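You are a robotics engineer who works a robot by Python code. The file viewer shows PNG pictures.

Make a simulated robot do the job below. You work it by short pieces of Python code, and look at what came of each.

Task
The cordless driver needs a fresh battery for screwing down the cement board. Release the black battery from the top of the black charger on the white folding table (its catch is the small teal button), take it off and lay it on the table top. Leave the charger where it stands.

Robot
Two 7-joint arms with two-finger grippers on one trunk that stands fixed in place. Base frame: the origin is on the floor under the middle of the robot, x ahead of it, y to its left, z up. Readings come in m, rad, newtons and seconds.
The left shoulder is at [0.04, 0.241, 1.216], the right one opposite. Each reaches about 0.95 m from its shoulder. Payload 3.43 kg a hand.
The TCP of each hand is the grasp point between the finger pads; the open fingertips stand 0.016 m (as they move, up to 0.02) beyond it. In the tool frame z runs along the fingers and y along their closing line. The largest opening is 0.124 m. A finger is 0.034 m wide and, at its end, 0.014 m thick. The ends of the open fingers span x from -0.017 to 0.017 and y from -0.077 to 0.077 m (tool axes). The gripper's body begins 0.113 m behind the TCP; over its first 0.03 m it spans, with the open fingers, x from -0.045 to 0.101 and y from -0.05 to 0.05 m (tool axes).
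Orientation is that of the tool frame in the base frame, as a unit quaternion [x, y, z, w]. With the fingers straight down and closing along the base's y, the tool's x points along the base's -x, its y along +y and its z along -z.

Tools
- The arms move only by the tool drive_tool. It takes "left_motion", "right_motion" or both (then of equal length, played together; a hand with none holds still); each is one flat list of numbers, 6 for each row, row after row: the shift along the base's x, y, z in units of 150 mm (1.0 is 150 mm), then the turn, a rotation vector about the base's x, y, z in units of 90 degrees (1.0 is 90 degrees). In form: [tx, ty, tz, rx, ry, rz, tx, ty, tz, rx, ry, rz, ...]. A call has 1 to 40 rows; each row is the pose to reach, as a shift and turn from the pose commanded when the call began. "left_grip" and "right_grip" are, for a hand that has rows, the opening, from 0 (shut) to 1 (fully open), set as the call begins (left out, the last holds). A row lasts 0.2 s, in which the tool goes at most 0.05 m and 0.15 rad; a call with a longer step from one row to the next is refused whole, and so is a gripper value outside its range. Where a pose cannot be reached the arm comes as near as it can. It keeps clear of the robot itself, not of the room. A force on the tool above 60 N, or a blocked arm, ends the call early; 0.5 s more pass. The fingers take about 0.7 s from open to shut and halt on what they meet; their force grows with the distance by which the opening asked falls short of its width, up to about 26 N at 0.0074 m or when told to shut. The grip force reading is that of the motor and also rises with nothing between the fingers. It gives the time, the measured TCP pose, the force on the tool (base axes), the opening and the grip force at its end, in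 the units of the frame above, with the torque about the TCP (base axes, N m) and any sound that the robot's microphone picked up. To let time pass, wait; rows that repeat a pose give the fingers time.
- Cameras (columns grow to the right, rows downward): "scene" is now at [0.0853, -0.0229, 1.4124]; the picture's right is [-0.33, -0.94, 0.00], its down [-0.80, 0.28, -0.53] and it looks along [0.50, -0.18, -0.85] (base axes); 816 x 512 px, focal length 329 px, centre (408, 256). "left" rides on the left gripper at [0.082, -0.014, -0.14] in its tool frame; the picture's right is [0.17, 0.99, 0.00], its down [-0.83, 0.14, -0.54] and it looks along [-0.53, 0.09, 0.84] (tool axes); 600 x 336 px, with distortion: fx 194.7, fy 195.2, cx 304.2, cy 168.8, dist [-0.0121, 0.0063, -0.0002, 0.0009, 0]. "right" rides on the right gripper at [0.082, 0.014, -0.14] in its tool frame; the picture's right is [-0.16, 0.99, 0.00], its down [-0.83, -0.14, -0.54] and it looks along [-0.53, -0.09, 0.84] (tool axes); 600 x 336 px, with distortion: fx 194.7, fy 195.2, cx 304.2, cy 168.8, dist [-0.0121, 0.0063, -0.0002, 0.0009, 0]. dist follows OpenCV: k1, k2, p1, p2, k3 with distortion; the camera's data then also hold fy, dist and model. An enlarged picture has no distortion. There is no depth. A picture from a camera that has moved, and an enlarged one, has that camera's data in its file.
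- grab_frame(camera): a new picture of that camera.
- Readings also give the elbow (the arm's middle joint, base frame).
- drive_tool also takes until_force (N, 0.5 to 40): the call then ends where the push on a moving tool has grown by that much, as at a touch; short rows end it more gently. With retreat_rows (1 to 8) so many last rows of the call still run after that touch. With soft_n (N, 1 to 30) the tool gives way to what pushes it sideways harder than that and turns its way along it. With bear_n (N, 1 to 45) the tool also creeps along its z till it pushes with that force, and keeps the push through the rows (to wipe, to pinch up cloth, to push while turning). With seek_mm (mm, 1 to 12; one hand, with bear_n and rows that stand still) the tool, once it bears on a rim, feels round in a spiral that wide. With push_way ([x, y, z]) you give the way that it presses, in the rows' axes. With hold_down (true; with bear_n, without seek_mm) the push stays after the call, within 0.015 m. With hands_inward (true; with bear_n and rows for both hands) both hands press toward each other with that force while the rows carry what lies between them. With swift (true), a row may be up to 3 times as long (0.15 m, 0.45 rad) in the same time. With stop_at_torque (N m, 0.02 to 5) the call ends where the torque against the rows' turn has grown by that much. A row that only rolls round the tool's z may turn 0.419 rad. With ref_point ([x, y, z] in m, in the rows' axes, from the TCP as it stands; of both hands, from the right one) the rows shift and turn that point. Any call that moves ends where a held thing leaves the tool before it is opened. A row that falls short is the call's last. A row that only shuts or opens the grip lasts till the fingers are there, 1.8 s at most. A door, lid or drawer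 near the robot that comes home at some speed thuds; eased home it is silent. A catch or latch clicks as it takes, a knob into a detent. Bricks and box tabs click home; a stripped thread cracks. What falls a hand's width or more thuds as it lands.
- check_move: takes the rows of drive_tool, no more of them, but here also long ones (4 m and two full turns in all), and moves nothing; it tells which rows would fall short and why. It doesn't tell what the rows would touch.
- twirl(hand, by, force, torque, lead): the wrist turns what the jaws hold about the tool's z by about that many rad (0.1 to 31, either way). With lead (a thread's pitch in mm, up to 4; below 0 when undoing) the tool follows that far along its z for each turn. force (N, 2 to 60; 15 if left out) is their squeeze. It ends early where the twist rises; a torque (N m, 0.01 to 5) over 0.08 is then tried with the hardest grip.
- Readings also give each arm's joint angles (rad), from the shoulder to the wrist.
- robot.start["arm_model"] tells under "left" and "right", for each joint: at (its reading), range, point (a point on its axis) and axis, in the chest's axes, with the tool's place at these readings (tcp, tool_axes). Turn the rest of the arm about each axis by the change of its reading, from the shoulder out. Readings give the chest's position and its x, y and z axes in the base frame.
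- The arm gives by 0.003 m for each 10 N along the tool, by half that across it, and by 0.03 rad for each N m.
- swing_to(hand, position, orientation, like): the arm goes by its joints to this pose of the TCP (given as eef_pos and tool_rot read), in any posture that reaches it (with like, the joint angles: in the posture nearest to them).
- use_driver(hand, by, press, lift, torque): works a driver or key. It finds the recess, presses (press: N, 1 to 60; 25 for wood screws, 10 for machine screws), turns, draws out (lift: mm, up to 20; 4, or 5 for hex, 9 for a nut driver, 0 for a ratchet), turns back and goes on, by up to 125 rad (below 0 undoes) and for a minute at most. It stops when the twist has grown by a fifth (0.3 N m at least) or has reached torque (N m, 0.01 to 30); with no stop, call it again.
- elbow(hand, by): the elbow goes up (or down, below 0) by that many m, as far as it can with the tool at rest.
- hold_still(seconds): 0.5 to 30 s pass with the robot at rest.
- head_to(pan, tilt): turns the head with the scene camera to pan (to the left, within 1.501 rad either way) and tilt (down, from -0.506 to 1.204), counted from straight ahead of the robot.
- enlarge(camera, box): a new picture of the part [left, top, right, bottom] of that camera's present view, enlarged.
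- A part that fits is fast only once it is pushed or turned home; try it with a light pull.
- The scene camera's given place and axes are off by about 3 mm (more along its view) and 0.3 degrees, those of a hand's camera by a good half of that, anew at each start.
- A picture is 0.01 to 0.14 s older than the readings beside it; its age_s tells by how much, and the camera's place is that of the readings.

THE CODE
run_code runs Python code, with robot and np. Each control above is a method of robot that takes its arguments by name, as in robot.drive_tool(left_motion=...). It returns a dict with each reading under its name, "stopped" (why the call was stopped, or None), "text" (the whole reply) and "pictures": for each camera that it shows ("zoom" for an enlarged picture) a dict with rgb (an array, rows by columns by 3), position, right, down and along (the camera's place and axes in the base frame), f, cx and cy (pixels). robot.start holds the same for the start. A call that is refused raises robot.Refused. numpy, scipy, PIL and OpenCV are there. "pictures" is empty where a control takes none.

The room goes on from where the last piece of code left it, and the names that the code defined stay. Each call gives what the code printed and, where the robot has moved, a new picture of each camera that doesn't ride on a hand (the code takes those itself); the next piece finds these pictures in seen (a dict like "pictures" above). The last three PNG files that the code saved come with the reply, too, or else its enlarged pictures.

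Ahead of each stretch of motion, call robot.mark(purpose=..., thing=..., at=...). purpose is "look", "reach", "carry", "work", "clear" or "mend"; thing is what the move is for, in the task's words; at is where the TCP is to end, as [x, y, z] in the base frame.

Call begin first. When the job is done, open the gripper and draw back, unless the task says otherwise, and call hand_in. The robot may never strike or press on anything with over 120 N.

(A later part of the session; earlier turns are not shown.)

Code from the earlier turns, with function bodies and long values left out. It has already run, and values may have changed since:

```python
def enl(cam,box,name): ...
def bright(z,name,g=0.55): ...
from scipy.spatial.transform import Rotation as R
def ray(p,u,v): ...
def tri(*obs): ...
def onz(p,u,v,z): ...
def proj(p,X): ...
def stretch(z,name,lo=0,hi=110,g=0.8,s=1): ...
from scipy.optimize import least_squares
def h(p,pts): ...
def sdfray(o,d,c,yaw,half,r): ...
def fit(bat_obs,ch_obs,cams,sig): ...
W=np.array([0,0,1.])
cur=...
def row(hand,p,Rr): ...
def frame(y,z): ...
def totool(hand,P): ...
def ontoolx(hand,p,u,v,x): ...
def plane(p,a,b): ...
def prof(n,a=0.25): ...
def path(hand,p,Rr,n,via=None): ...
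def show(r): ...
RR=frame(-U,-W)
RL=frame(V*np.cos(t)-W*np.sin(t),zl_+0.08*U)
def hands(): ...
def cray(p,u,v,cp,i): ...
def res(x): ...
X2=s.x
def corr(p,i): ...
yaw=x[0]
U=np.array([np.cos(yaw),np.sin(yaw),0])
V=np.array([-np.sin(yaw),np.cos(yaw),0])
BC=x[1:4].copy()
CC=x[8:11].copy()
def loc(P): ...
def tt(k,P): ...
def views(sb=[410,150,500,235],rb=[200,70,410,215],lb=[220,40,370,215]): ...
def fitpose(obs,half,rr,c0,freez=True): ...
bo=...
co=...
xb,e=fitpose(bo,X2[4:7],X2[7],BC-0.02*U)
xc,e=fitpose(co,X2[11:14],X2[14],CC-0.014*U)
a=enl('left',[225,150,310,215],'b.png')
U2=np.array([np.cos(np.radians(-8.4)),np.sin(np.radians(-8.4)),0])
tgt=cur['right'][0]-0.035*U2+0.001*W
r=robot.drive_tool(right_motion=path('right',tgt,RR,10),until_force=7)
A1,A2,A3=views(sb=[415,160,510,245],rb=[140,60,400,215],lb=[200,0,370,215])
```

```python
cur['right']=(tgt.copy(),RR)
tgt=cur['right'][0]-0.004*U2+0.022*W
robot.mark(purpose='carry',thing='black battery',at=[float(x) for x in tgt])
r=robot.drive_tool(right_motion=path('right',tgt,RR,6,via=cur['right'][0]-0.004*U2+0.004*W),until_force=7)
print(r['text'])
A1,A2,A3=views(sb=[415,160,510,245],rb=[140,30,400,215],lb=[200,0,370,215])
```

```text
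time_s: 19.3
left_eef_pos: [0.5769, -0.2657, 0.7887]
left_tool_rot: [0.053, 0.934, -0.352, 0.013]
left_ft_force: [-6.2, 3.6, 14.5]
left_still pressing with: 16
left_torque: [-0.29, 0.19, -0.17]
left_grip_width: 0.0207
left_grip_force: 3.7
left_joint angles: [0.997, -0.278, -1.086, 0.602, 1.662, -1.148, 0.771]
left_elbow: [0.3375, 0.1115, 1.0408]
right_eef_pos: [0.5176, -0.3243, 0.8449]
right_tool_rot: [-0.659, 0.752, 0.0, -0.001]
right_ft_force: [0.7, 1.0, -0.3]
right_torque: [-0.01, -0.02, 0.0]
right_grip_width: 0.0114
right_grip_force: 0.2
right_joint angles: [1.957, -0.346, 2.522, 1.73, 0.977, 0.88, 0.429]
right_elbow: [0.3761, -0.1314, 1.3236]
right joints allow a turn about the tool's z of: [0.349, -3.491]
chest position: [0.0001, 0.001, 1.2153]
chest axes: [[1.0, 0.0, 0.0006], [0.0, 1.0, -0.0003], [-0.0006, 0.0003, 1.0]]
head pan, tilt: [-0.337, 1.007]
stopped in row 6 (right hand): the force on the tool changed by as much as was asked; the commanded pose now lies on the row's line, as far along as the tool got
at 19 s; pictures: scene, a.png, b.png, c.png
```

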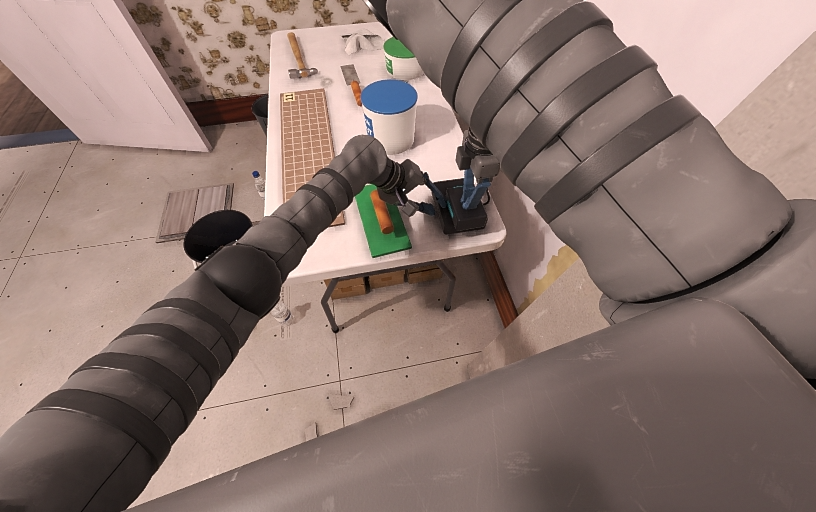

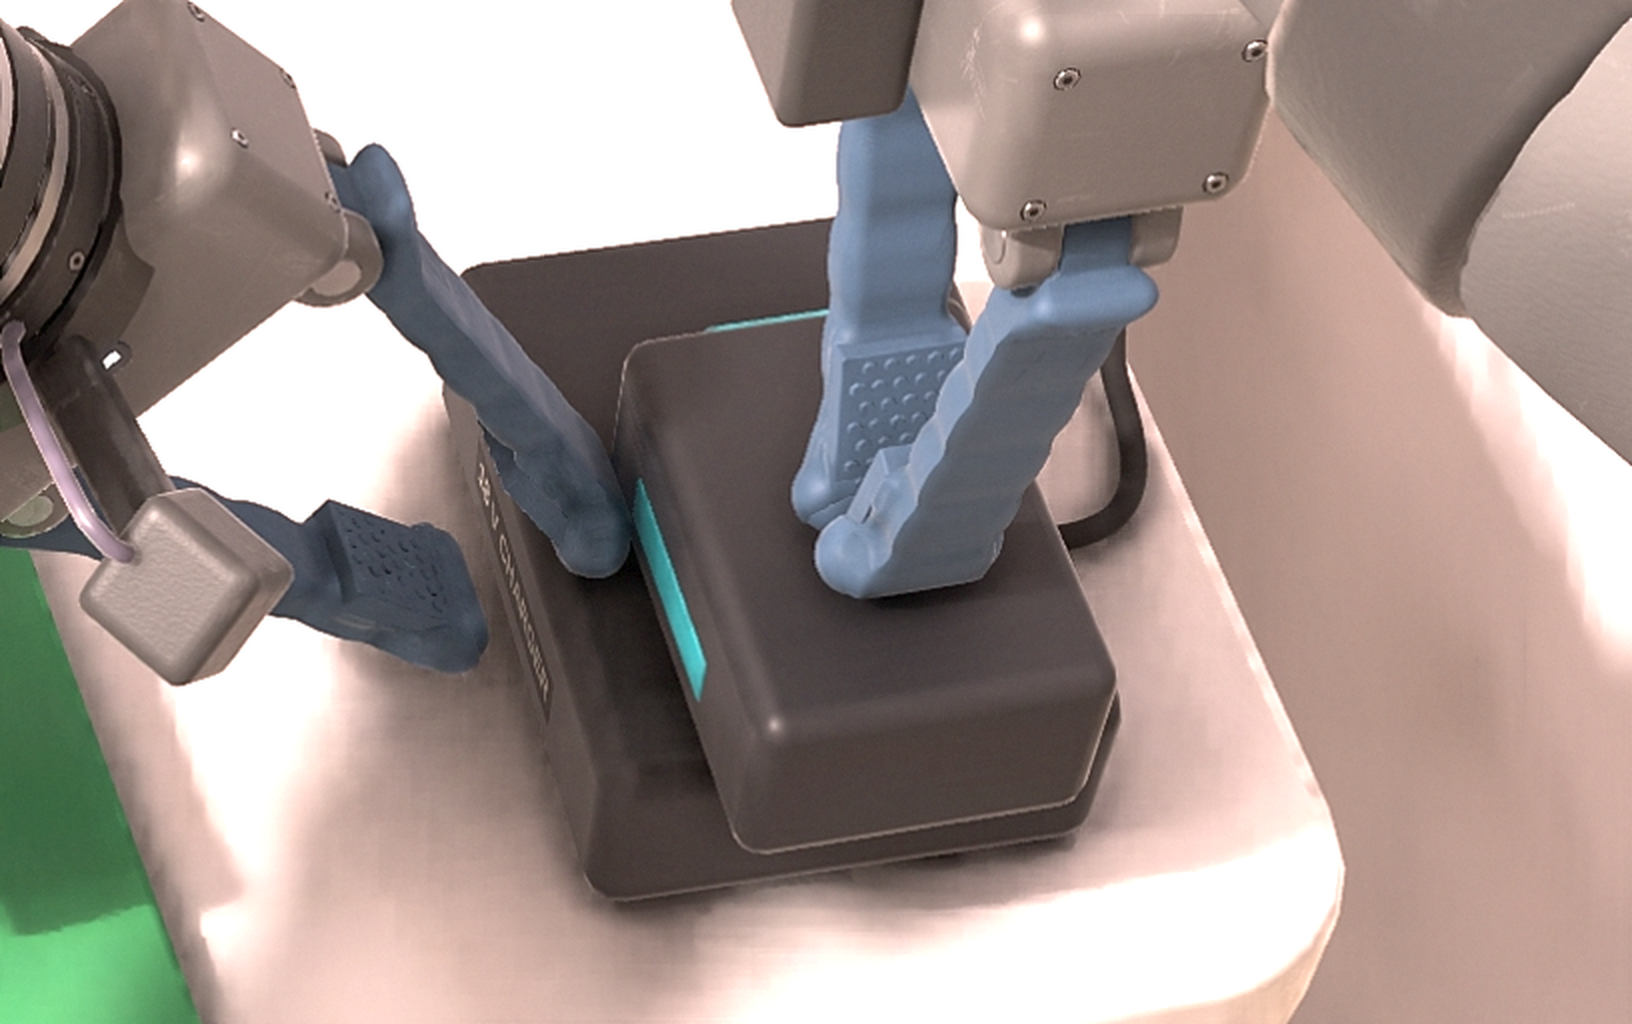

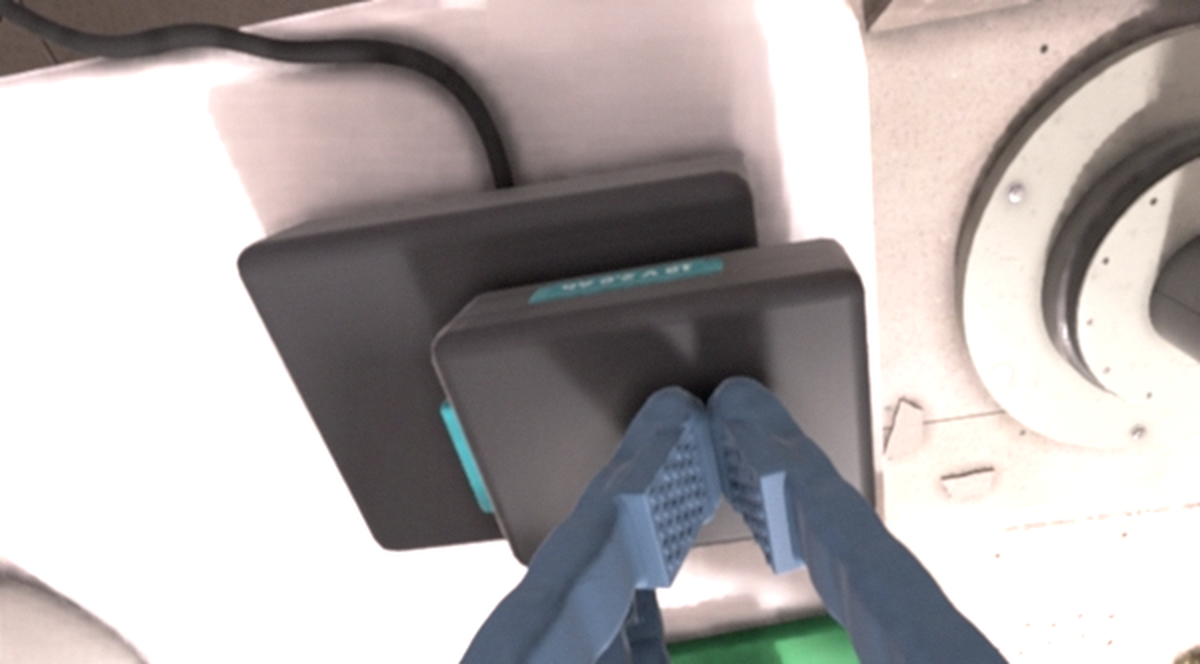

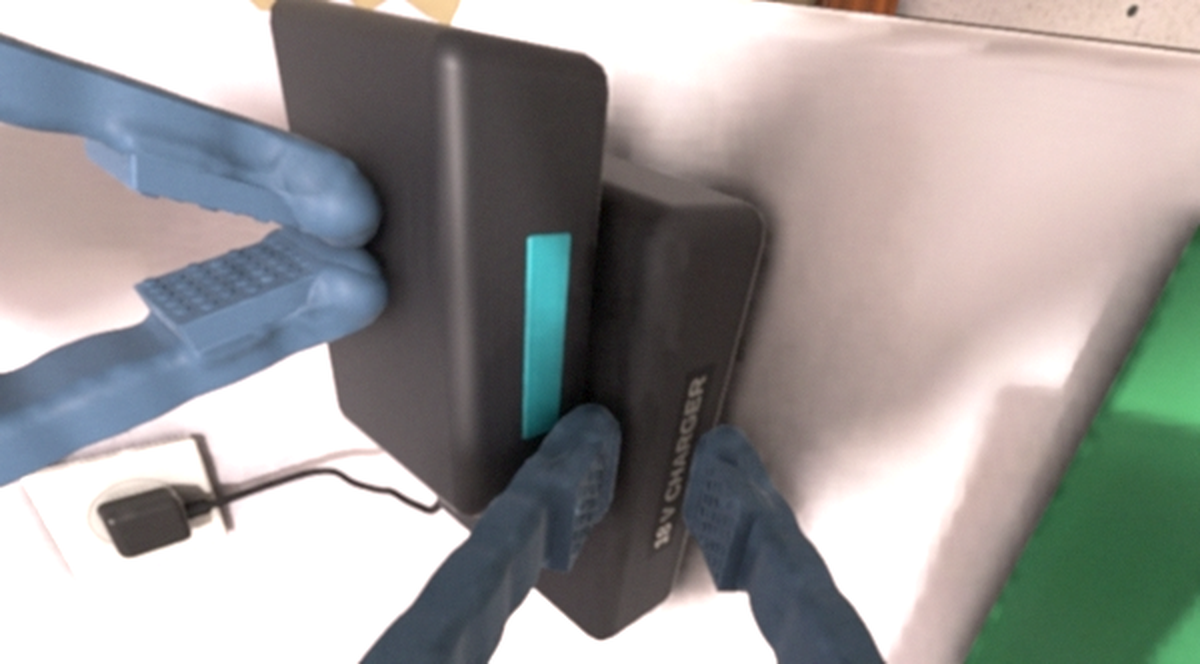

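```python
bo=h(A1,[(650,341),(700,333),(628,355),(614,450),(733,830),(765,852),(1060,804),(1085,780),(1115,680),(1060,540)])+h(A2,[(490,292),(825,239),(860,275),(866,350),(874,500),(720,541),(515,555),(432,352),(455,318)])+h(A3,[(272,20),(288,120),(339,405),(400,462),(460,510),(400,16),(580,53),(607,85),(603,150)])
co=h(A1,[(490,264),(820,220),(443,390),(583,875),(625,900),(1060,837),(1085,815),(1119,715)])+h(A2,[(238,265),(255,243),(320,217),(500,189),(735,158),(755,235),(300,395),(375,540),(400,550),(490,541)])+h(A3,[(640,166),(745,198),(765,230),(720,410),(668,595),(635,622),(603,639),(550,598)])
xb,e=fitpose(bo,X2[4:7],X2[7],BC-0.05*U);print('bat',loc(xb[:3])-loc(BC),np.degrees(xb[3]),e)
xc,e=fitpose(co,X2[11:14],X2[14],CC-0.014*U);print('ch',loc(xc[:3])-loc(CC),np.degrees(xc[3]),e)
cur['right']=(np.array(r['right_eef_pos']),RR)
cur['left']=(np.array(r['left_eef_pos']),RL)
print('left tcp',loc(cur['left'][0]), 'right',loc(cur['right'][0]))
Ub=np.array([np.cos(xb[3]),np.sin(xb[3]),0]);Vb=np.cross(W,Ub)
for sg in (1,-1):
  for t in (15,22):
    z=-W*np.cos(np.radians(t))+Ub*np.sin(np.radians(t))
    R2=frame(sg*Vb,z); G2=xb[:3]-0.007*Ub; G2[2]=0.813
    PT=BC+0.165*U; PT[2]=0.768
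    rows=row('right',G2+0.042*W,R2)+row('right',G2,R2)+row('right',G2+0.03*W,R2)+row('right',PT+0.075*W,R2)+row('right',PT,R2)
    print(sg,t,R2.as_matrix()[:,0],robot.check_move(right_motion=rows)['text'])
a=enl('left',[255,20,335,150],'c.png'); stretch(a,'c.png',lo=10,hi=90,s=2)
a=enl('right',[190,90,320,200],'b.png'); stretch(a,'b.png',lo=10,hi=100,s=2)
```

```text
bat [-0.0483 -0.0003  0.    ] -8.025533513291792 1.2434776550247972
ch [-0.0149 -0.0011 -0.0003] -9.099273236735778 1.5579797339625552
left tcp [-0.0111  0.065   0.7887] right [-0.0618 -0.0012  0.8449]
1 15 [-0.9565  0.1349 -0.2588] right hand would fall short: row 1 (row 1: the arm would meet the robot's body; short by 0.001 m and 0.07 rad; another posture of the arm reaches the last pose)
1 22 [-0.9181  0.1294 -0.3746] right hand would fall short: row 1, 2, 3 (row 1: the arm would meet the robot's body; short by 0.002 m and 0.209 rad; another posture of the arm reaches the last pose)
-1 15 [ 0.9565 -0.1349  0.2588] right hand would fall short: row 1, 2, 3 (row 1: the arm would meet the robot's body; short by 0.007 m and 0.873 rad; another posture of the arm reaches the last pose)
-1 22 [ 0.9181 -0.1294  0.3746] right hand would fall short: row 1, 2, 3, 4 (row 1: the arm would meet the robot's body; short by 0.009 m and 1.152 rad; another posture of the arm reaches the last pose)
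{'position': array([ 0.4953, -0.1771,  0.8991]), 'right': array([-0.0608,  0.7514, -0.657 ]), 'down': array([0.8485, 0.3856, 0.3625]), 'along': array([ 0.5257, -0.5355, -0.661 ]), 'f': 495.2, 'cx': 323.8, 'cy': 379.5, 'age_s': 0.039} (332, 600, 3)
{'position': array([ 0.4941, -0.403 ,  0.9838]), 'right': array([-0.9556,  0.2944, -0.0004]), 'down': array([0.2478, 0.8052, 0.5388]), 'along': array([ 0.159 ,  0.5148, -0.8424]), 'f': 586.0, 'cx': 449.0, 'cy': 237.6, 'age_s': 0.027} (332, 600, 3)
at 19 s; pictures: scene, c.png, b.png
```

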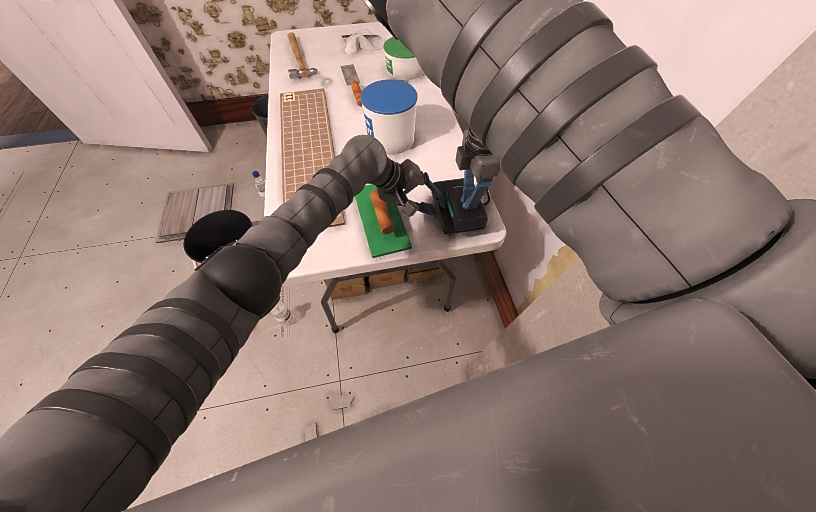

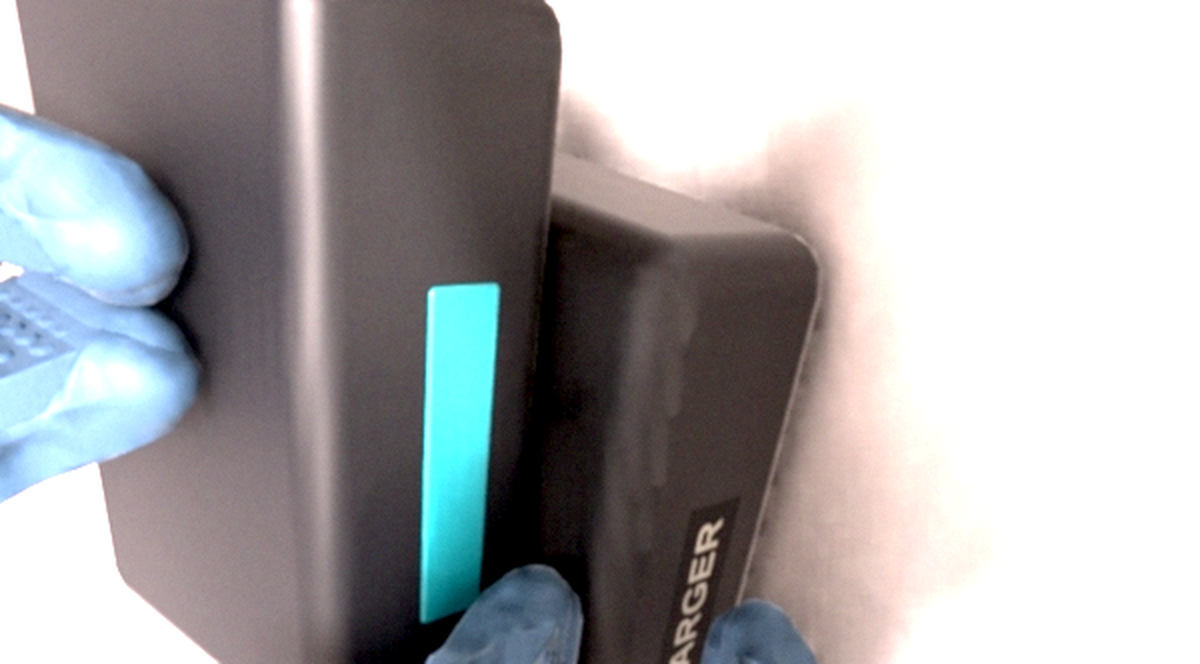

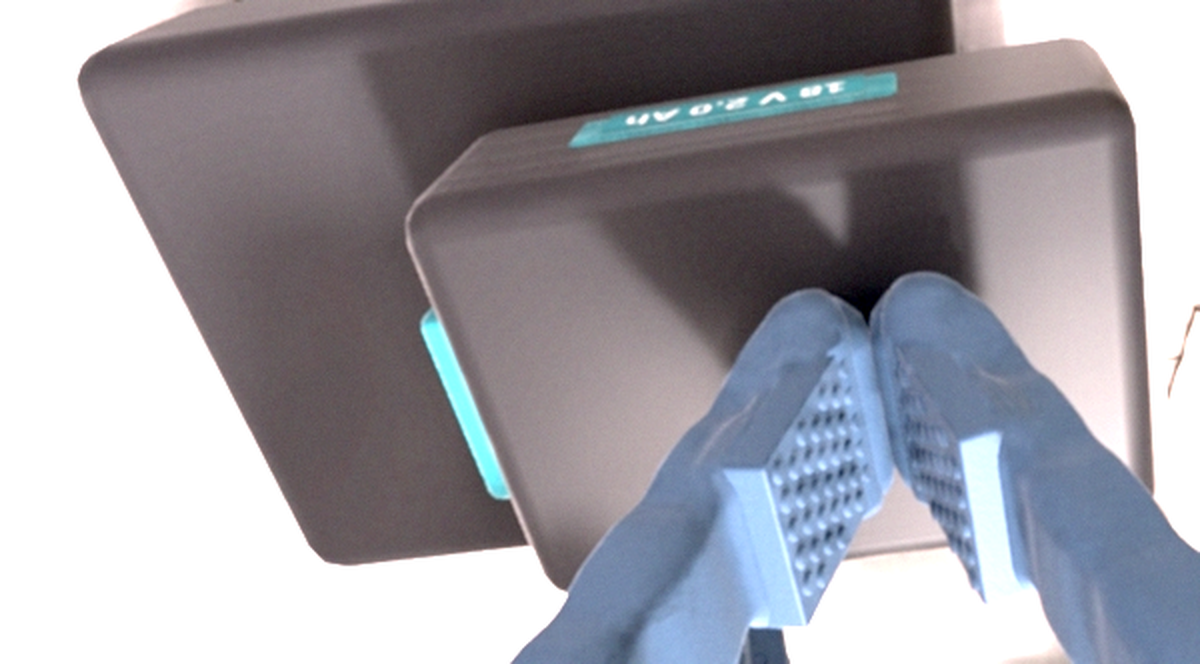

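```python
def seq(hand,legs):
    p0,R0=cur[hand]; out=[]; pa,Ra=p0,R0
    for p,Rr,n,via in legs:
        rv=(Rr*Ra.inv()).as_rotvec(); p=np.array(p,float)
        for s in prof(n):
            q=pa+(p-pa)*s if via is None else (1-s)**2*pa+2*s*(1-s)*np.array(via)+s*s*p
            out+=list((q-p0)/0.15)+list((R.from_rotvec(rv*s)*Ra*R0.inv()).as_rotvec()/(np.pi/2))
        pa,Ra=p,Rr
    return [float(x) for x in out]
for sg in (1,-1):
  for t in (0,8,12,15,20):
    z=-W*np.cos(np.radians(t))+Ub*np.sin(np.radians(t))
    R2=frame(sg*Vb,z); G2=xb[:3]-0.003*Ub; G2[2]=0.813
    PT=BC+0.16*U; PT[2]=0.768
    rows=seq('right',[(G2+0.045*W,R2,15,cur['right'][0]+0.025*W),(G2,R2,3,None),(G2+0.03*W,R2,2,None),(PT+0.075*W,R2,8,None),(PT,R2,4,None)])
    print(sg,t,robot.check_move(right_motion=rows)['text'])
print(robot.check_move(left_motion=path('left',cur['left'][0]+0.02*U,RL,5))['text'])
```

```text
1 0 right hand would fall short: row 27, 28, 29, 30, 31, 32 (row 27: the arm is stretched; short by 0.008 m and 0.0 rad; no clear posture reaches the last pose from here; it does with the tool turned by [-0.07, -0.524, 0.0] rad about the base axes)
1 8 every row is in reach
1 12 every row is in reach
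1 15 right hand would fall short: row 14, 15 (row 14: the arm would meet the robot's body; short by 0.001 m and 0.052 rad; another posture of the arm reaches the last pose)
1 20 right hand would fall short: row 13, 14, 15, 16, 17, 19, 20, 21 (row 13: the arm would meet the robot's body; short by 0.002 m and 0.14 rad; another posture of the arm reaches the last pose)
-1 0 right hand would fall short: row 27, 28, 29, 30, 31, 32 (row 27: the arm is stretched; short by 0.008 m and 0.0 rad; no clear posture reaches the last pose from here; it does with the tool turned by [-0.07, -0.524, 0.0] rad about the base axes)
-1 8 right hand would fall short: row 32 (row 32: the arm is stretched; short by 0.005 m and 0.0 rad; no clear posture reaches the last pose from here; it does with the tool turned by [-0.035, -0.262, 0.0] rad about the base axes)
-1 12 right hand would fall short: row 9, 10, 11, 12, 13, 14, 15, 16 (row 9: the arm would meet the robot's body; short by 0.002 m and 0.157 rad; another posture of the arm reaches the last pose)
-1 15 right hand would fall short: row 7, 8, 9, 10, 11, 12, 13, 14, 15, 16, 17, 18, 19, 20, 21, 22 (row 7: the arm would meet the robot's body; short by 0.002 m and 0.122 rad; another posture of the arm reaches the last pose)
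-1 20 right hand would fall short: row 6, 7, 8, 9, 10, 11, 12, 13, 14, 15, 16, 17, 18, 19, 20, 21, 22, 23 (row 6: the arm would meet the robot's body; short by 0.003 m and 0.157 rad; another posture of the arm reaches the last pose)
left hand would fall short: row 4, 5 (row 4: the arm would meet the robot's body; short by 0.005 m and 0.0 rad; no clear posture reaches the last pose from here; it does with the tool turned by [-0.052, -0.401, 0.332] rad about the base axes)
at 19 s; pictures: scene
```

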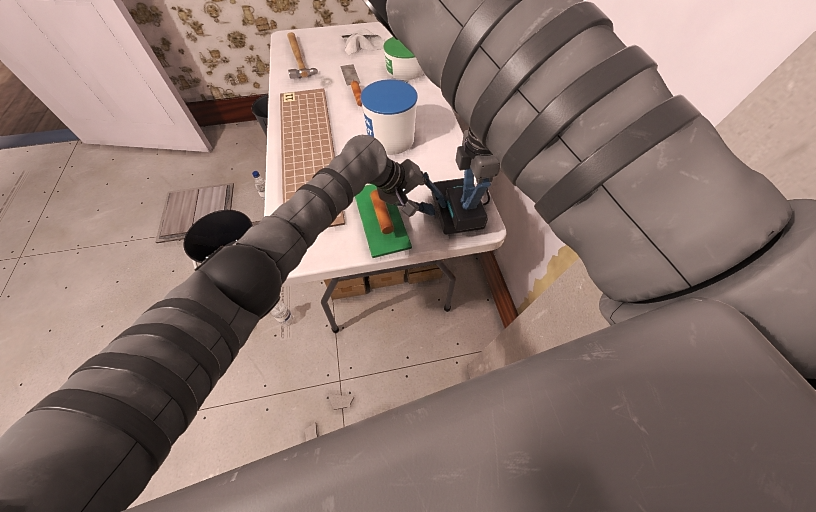

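```python
t=np.radians(11); z=-W*np.cos(t)+Ub*np.sin(t)
R2=frame(Vb,z); G2=xb[:3]-0.005*Ub; G2[2]=0.812
P1=G2+0.043*W-0.004*Ub
rows=np.array(path('right',P1,R2,15)).reshape(-1,6)
dz=P1[2]-cur['right'][0][2]
rows[:,2]=np.interp(np.arange(15),[0,1,2,9,14],[0.006,0.012,0.015,0.015,dz])/0.15
rows=[float(x) for x in rows.ravel()]
print(robot.check_move(right_motion=rows)['text'])
robot.mark(purpose='mend',thing='black battery (grip it anew across its width)',at=[float(x) for x in G2])
r=robot.drive_tool(right_motion=rows,right_grip=0.78)
print(r['text']); cur['right']=(P1.copy(),R2)
A1,A2,A3=views(sb=[415,160,510,245],rb=[190,60,420,230],lb=[180,0,370,215])
```

```text
every row is in reach
time_s: 23.1
left_eef_pos: [0.5771, -0.2656, 0.7887]
left_tool_rot: [0.052, 0.935, -0.351, 0.013]
left_ft_force: [-3.3, 1.3, 15.1]
left_still pressing with: 16
left_torque: [-0.28, 0.2, -0.06]
left_grip_width: 0.0213
left_grip_force: 3.7
left_joint angles: [0.995, -0.276, -1.086, 0.604, 1.662, -1.147, 0.773]
left_elbow: [0.337, 0.1131, 1.039]
right_eef_pos: [0.5226, -0.3228, 0.8542]
right_tool_rot: [0.07, 0.993, -0.008, 0.095]
right_ft_force: [-0.8, 0.0, 0.5]
right_torque: [0.03, -0.01, 0.0]
right_grip_width: 0.0963
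right_grip_force: 0.1
right_joint angles: [2.011, -0.384, 2.552, 1.892, 1.403, 0.738, 1.693]
right_elbow: [0.3625, -0.1213, 1.3402]
right joints allow a turn about the tool's z of: [0.0, -4.712]
chest position: [0.0001, 0.001, 1.2153]
chest axes: [[1.0, 0.0, 0.0006], [0.0, 1.0, -0.0003], [-0.0006, 0.0003, 1.0]]
head pan, tilt: [-0.337, 1.007]
at 23 s; pictures: scene, a.png, b.png, c.png
```

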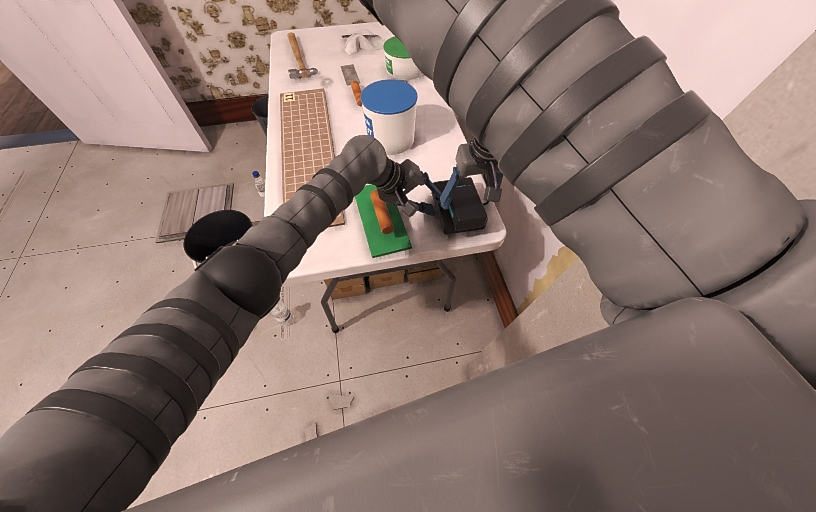

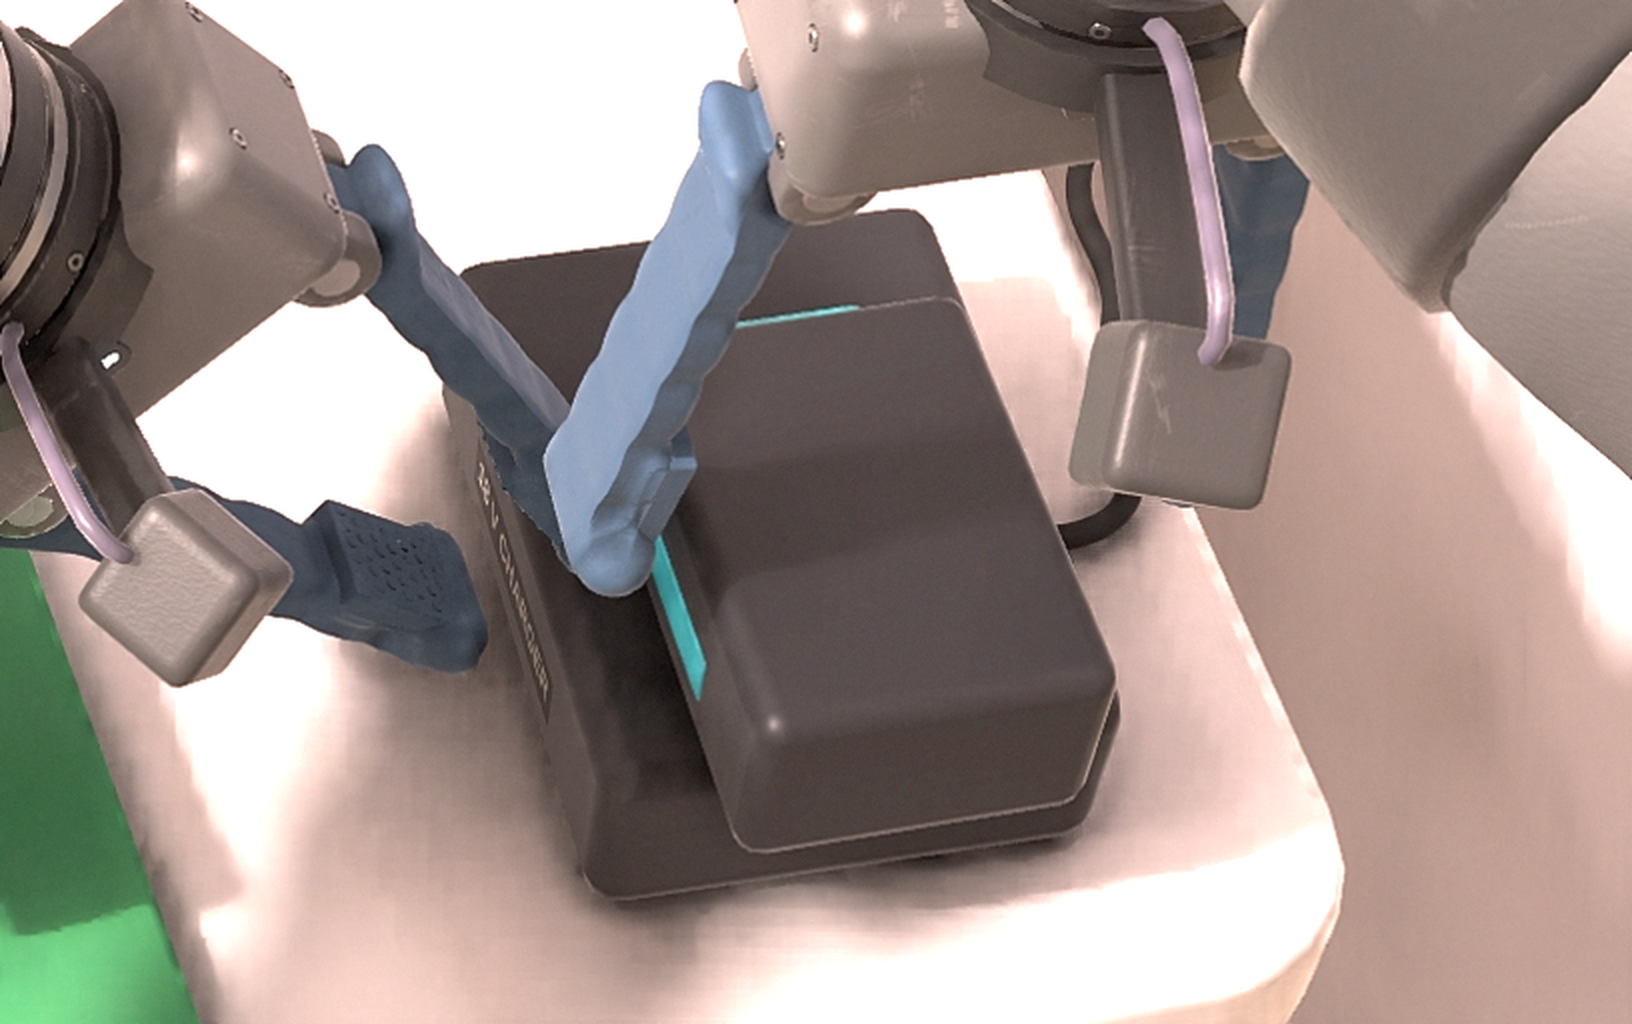

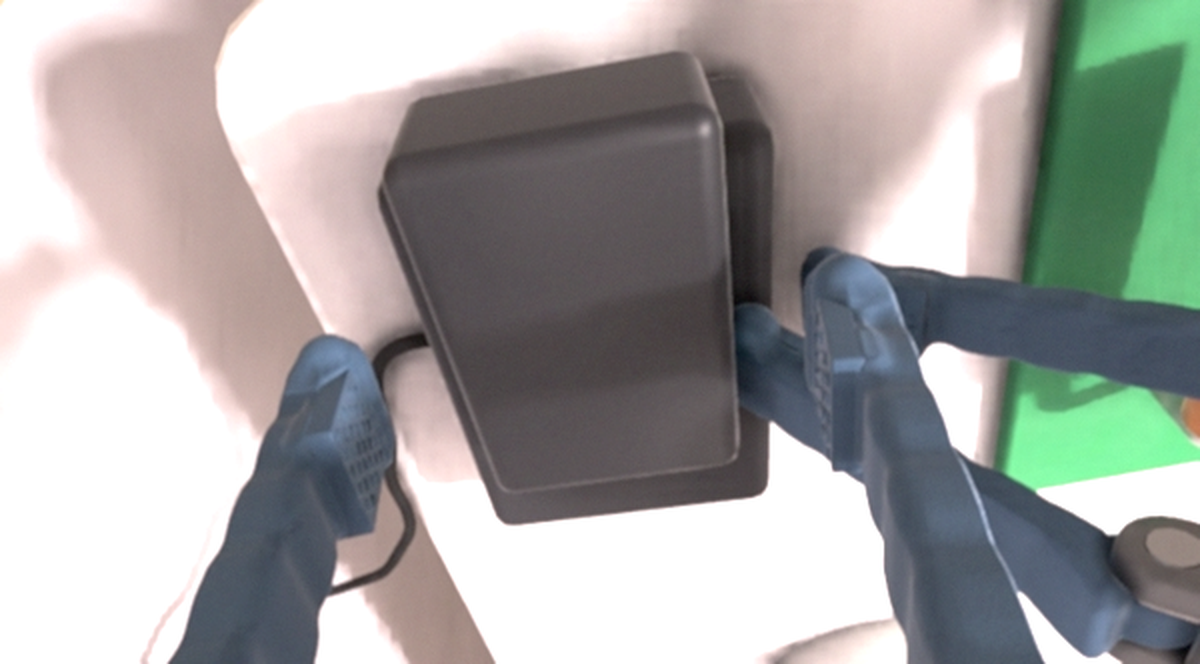

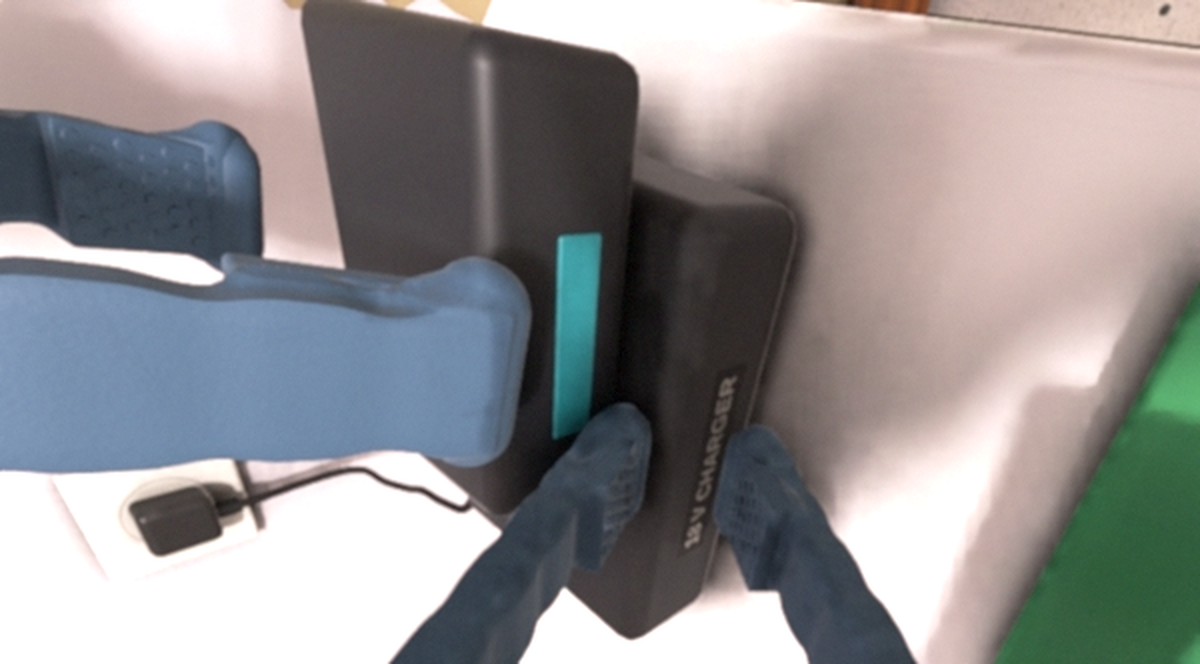

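```python
r=robot.drive_tool(right_motion=path('right',G2,R2,5)); cur['right']=(G2.copy(),R2)
print(r['stopped'],r['right_eef_pos'],r['right_ft_force'])
assert r['stopped'] is None and np.linalg.norm(r['right_ft_force'])<4
r=robot.drive_tool(right_motion=[0.0]*6,right_grip=0.0)
print(r['stopped'],r['right_eef_pos'],r['right_ft_force'],r['right_grip_width'],r['right_grip_force'])
assert 0.06<r['right_grip_width']<0.085
tgt=G2+0.012*W-0.002*V
robot.mark(purpose='carry',thing='black battery',at=[float(x) for x in tgt])
r=robot.drive_tool(right_motion=path('right',tgt,R2,4),until_force=9)
print(r['text'])
A1,A2,A3=views(sb=[415,160,510,245],rb=[190,60,420,230],lb=[180,0,370,215])
```

```text
None [0.5266, -0.3236, 0.8115] [0.1, -0.2, -0.7]
None [0.5274, -0.3225, 0.81] [1.2, -0.2, -0.5] 0.0718 25.6
time_s: 27.3
left_eef_pos: [0.5772, -0.2656, 0.7886]
left_tool_rot: [0.052, 0.935, -0.351, 0.013]
left_ft_force: [-4.1, 1.4, 15.1]
left_still pressing with: 16
left_torque: [-0.29, 0.23, -0.1]
left_grip_width: 0.0213
left_grip_force: 3.4
left_joint angles: [0.995, -0.276, -1.086, 0.604, 1.662, -1.147, 0.773]
left_elbow: [0.337, 0.1131, 1.039]
right_eef_pos: [0.5268, -0.3262, 0.8217]
right_tool_rot: [0.07, 0.993, -0.009, 0.095]
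right_ft_force: [-0.1, -0.1, -3.8]
right_torque: [-0.01, 0.01, -0.01]
right_grip_width: 0.0718
right_grip_force: 26.1
right_joint angles: [1.93, -0.37, 2.546, 1.845, 1.478, 0.723, 1.655]
right_elbow: [0.3762, -0.1257, 1.3163]
right joints allow a turn about the tool's z of: [1.222, -4.538]
chest position: [0.0002, 0.001, 1.2153]
chest axes: [[1.0, 0.0, 0.0006], [0.0, 1.0, -0.0002], [-0.0006, 0.0002, 1.0]]
head pan, tilt: [-0.337, 1.007]
at 27 s; pictures: scene, a.png, b.png, c.png
```

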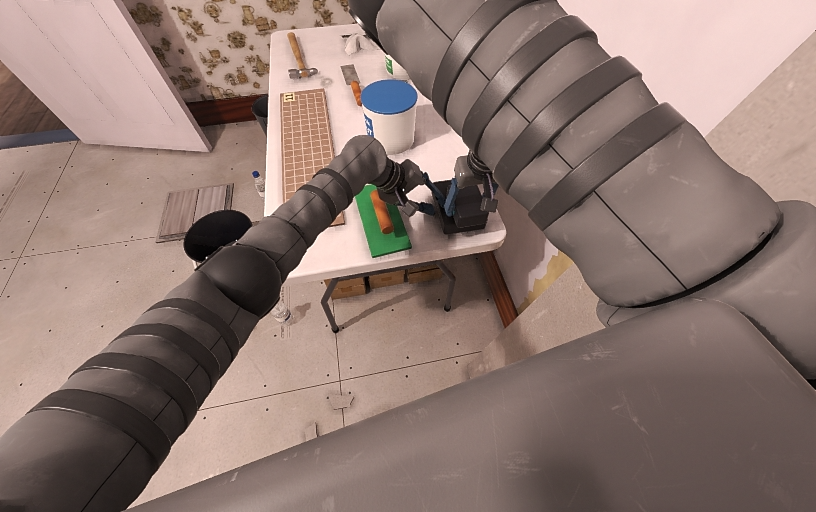

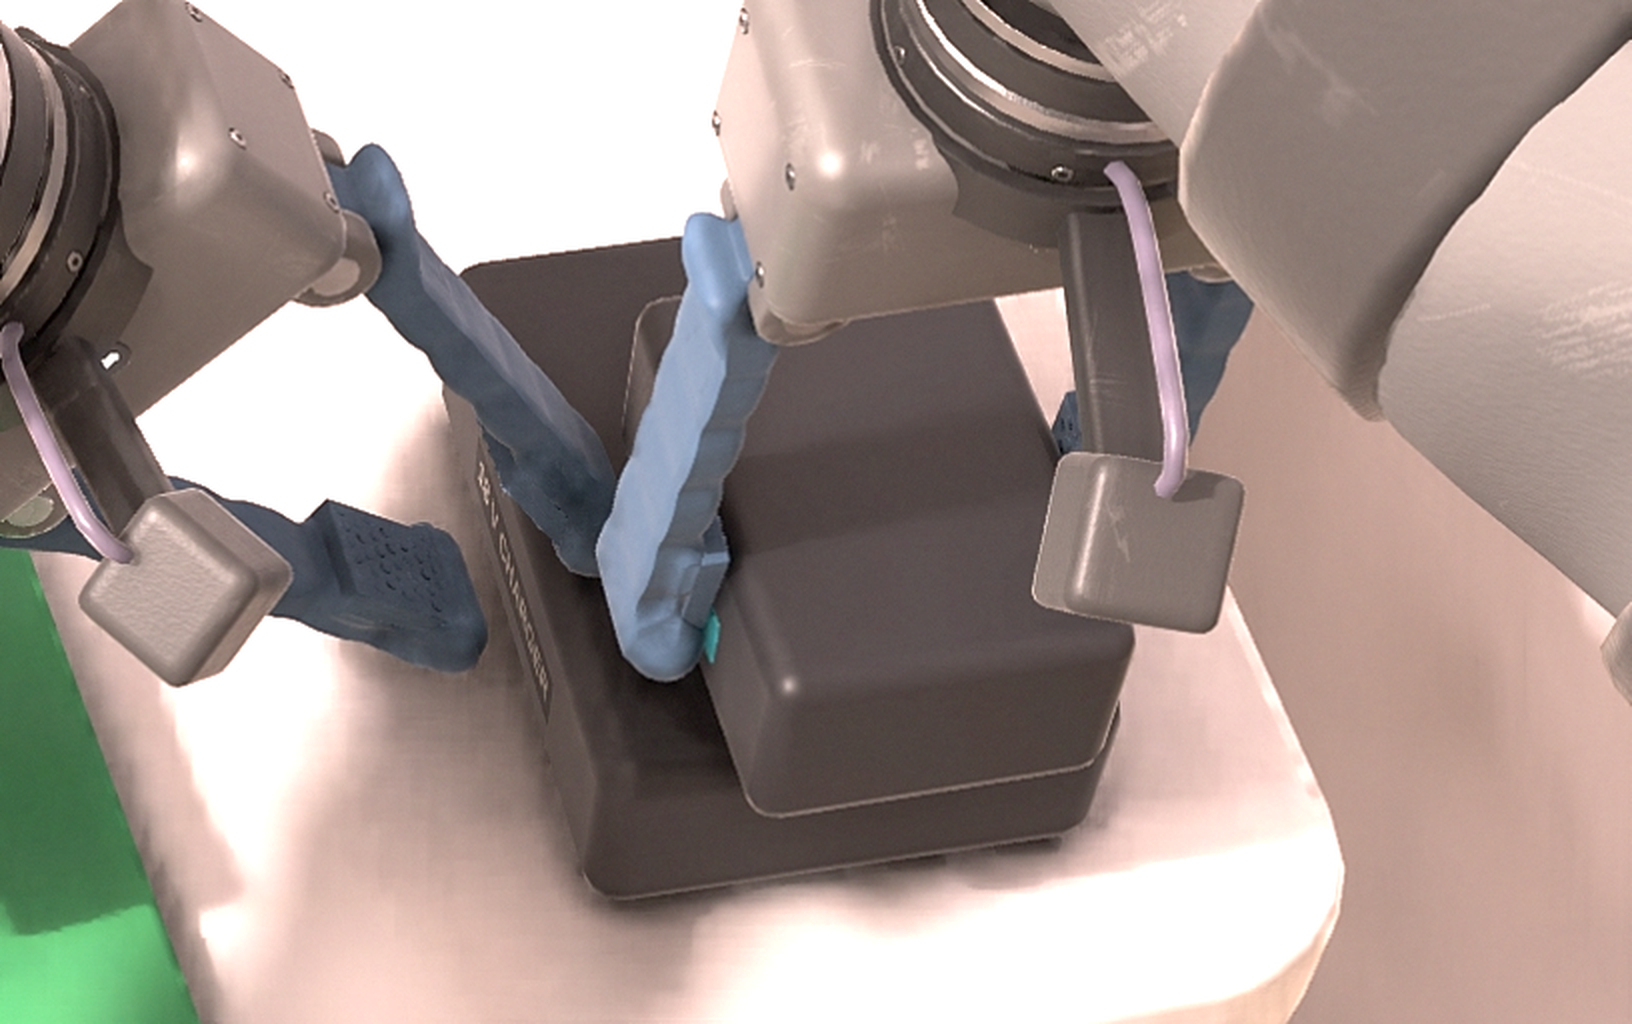

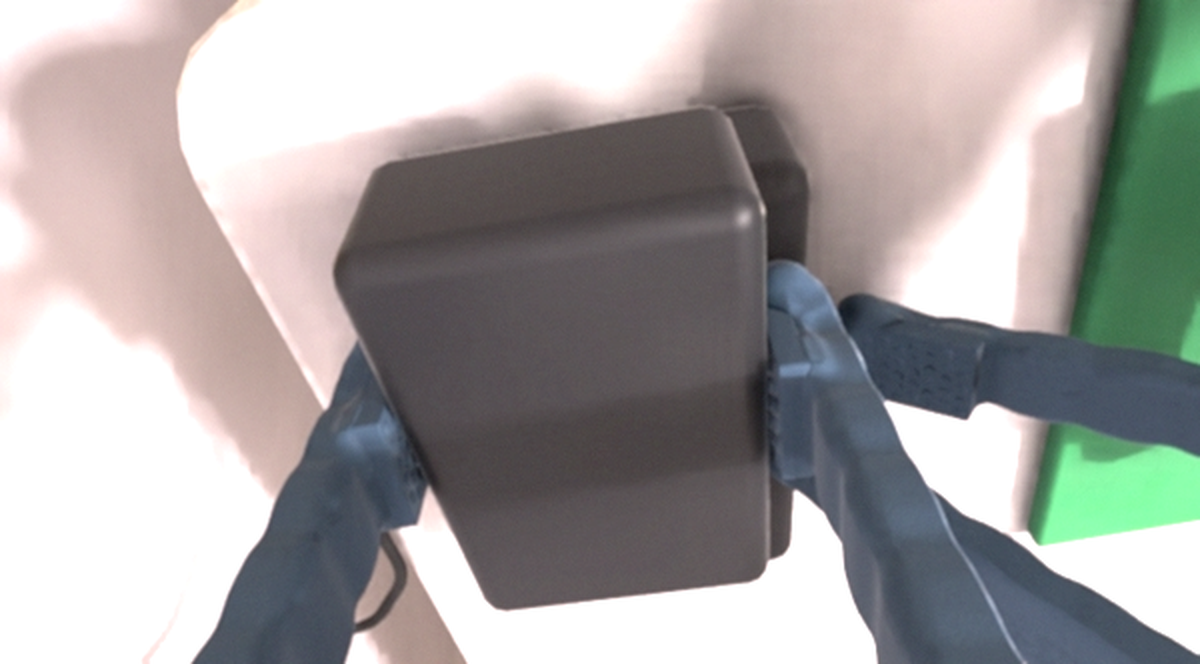

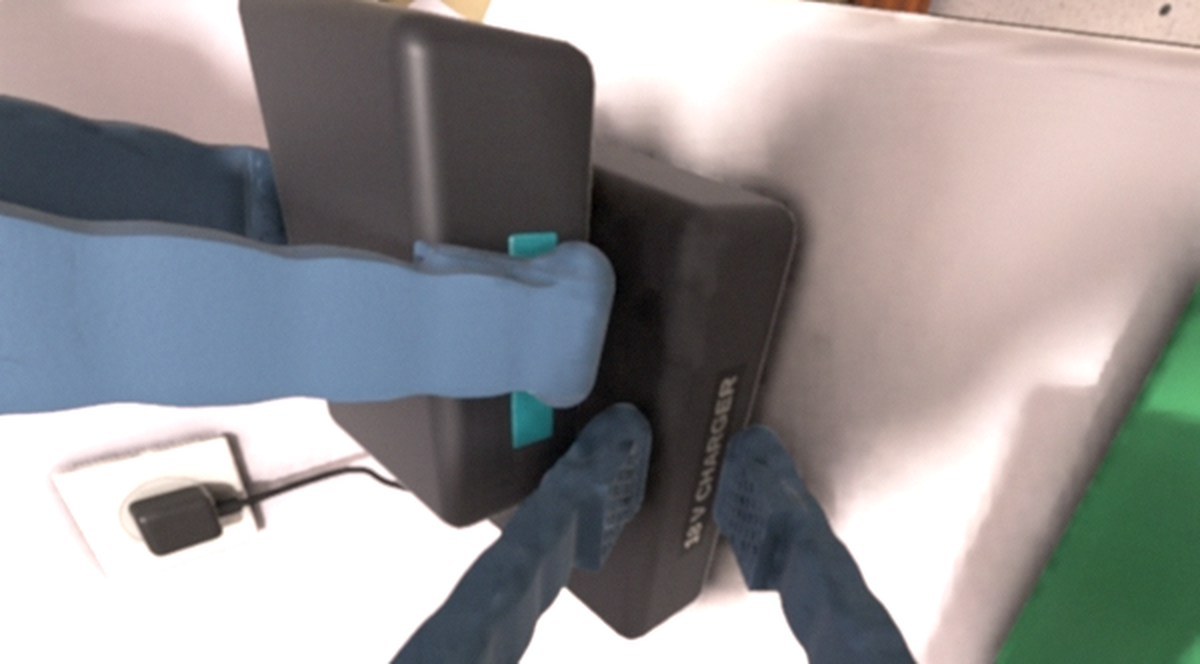

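```python
cur['right']=(tgt.copy(),R2)
cur['left']=(np.array(r['left_eef_pos']),RL)
RL2=R.from_rotvec([0,0,0.09])*RL
tl=cur['left'][0]+0.017*U+0.002*V
lm=path('left',tl,RL2,6)
c=robot.check_move(left_motion=lm); print(c['text'])
if 'every row' in c['text']:
    robot.mark(purpose='mend',thing='black charger (back to where it stood)',at=[float(x) for x in tl])
    r=robot.drive_tool(left_motion=lm,bear_n=16,push_way=[0,0,-1])
    print(r['text'])
    A1,A2,A3=views(sb=[410,150,500,235],rb=[190,60,420,230],lb=[180,0,370,215])
```

```text
every row is in reach
time_s: 28.9
left_eef_pos: [0.5941, -0.2663, 0.7895]
left_tool_rot: [0.011, 0.935, -0.352, 0.026]
left_ft_force: [-5.9, 2.0, 15.0]
left_torque: [-0.29, 0.19, -0.13]
left_grip_width: 0.021
left_grip_force: 2.9
left_joint angles: [1.009, -0.295, -1.082, 0.555, 1.628, -1.087, 0.806]
left_elbow: [0.3365, 0.1082, 1.0456]
right_eef_pos: [0.5273, -0.3263, 0.8221]
right_tool_rot: [0.07, 0.993, -0.009, 0.095]
right_ft_force: [0.0, -0.9, -3.9]
right_torque: [-0.01, 0.01, 0.0]
right_grip_width: 0.0718
right_grip_force: 25.9
right_joint angles: [1.93, -0.37, 2.545, 1.845, 1.475, 0.724, 1.658]
right_elbow: [0.3762, -0.1257, 1.3163]
left joints allow a turn about the tool's z of: [3.84, -2.094]
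chest position: [0.0001, 0.001, 1.2153]
chest axes: [[1.0, 0.0, 0.0007], [0.0, 1.0, -0.0003], [-0.0007, 0.0003, 1.0]]
head pan, tilt: [-0.337, 1.007]
at 29 s; pictures: scene, a.png, b.png, c.png
```

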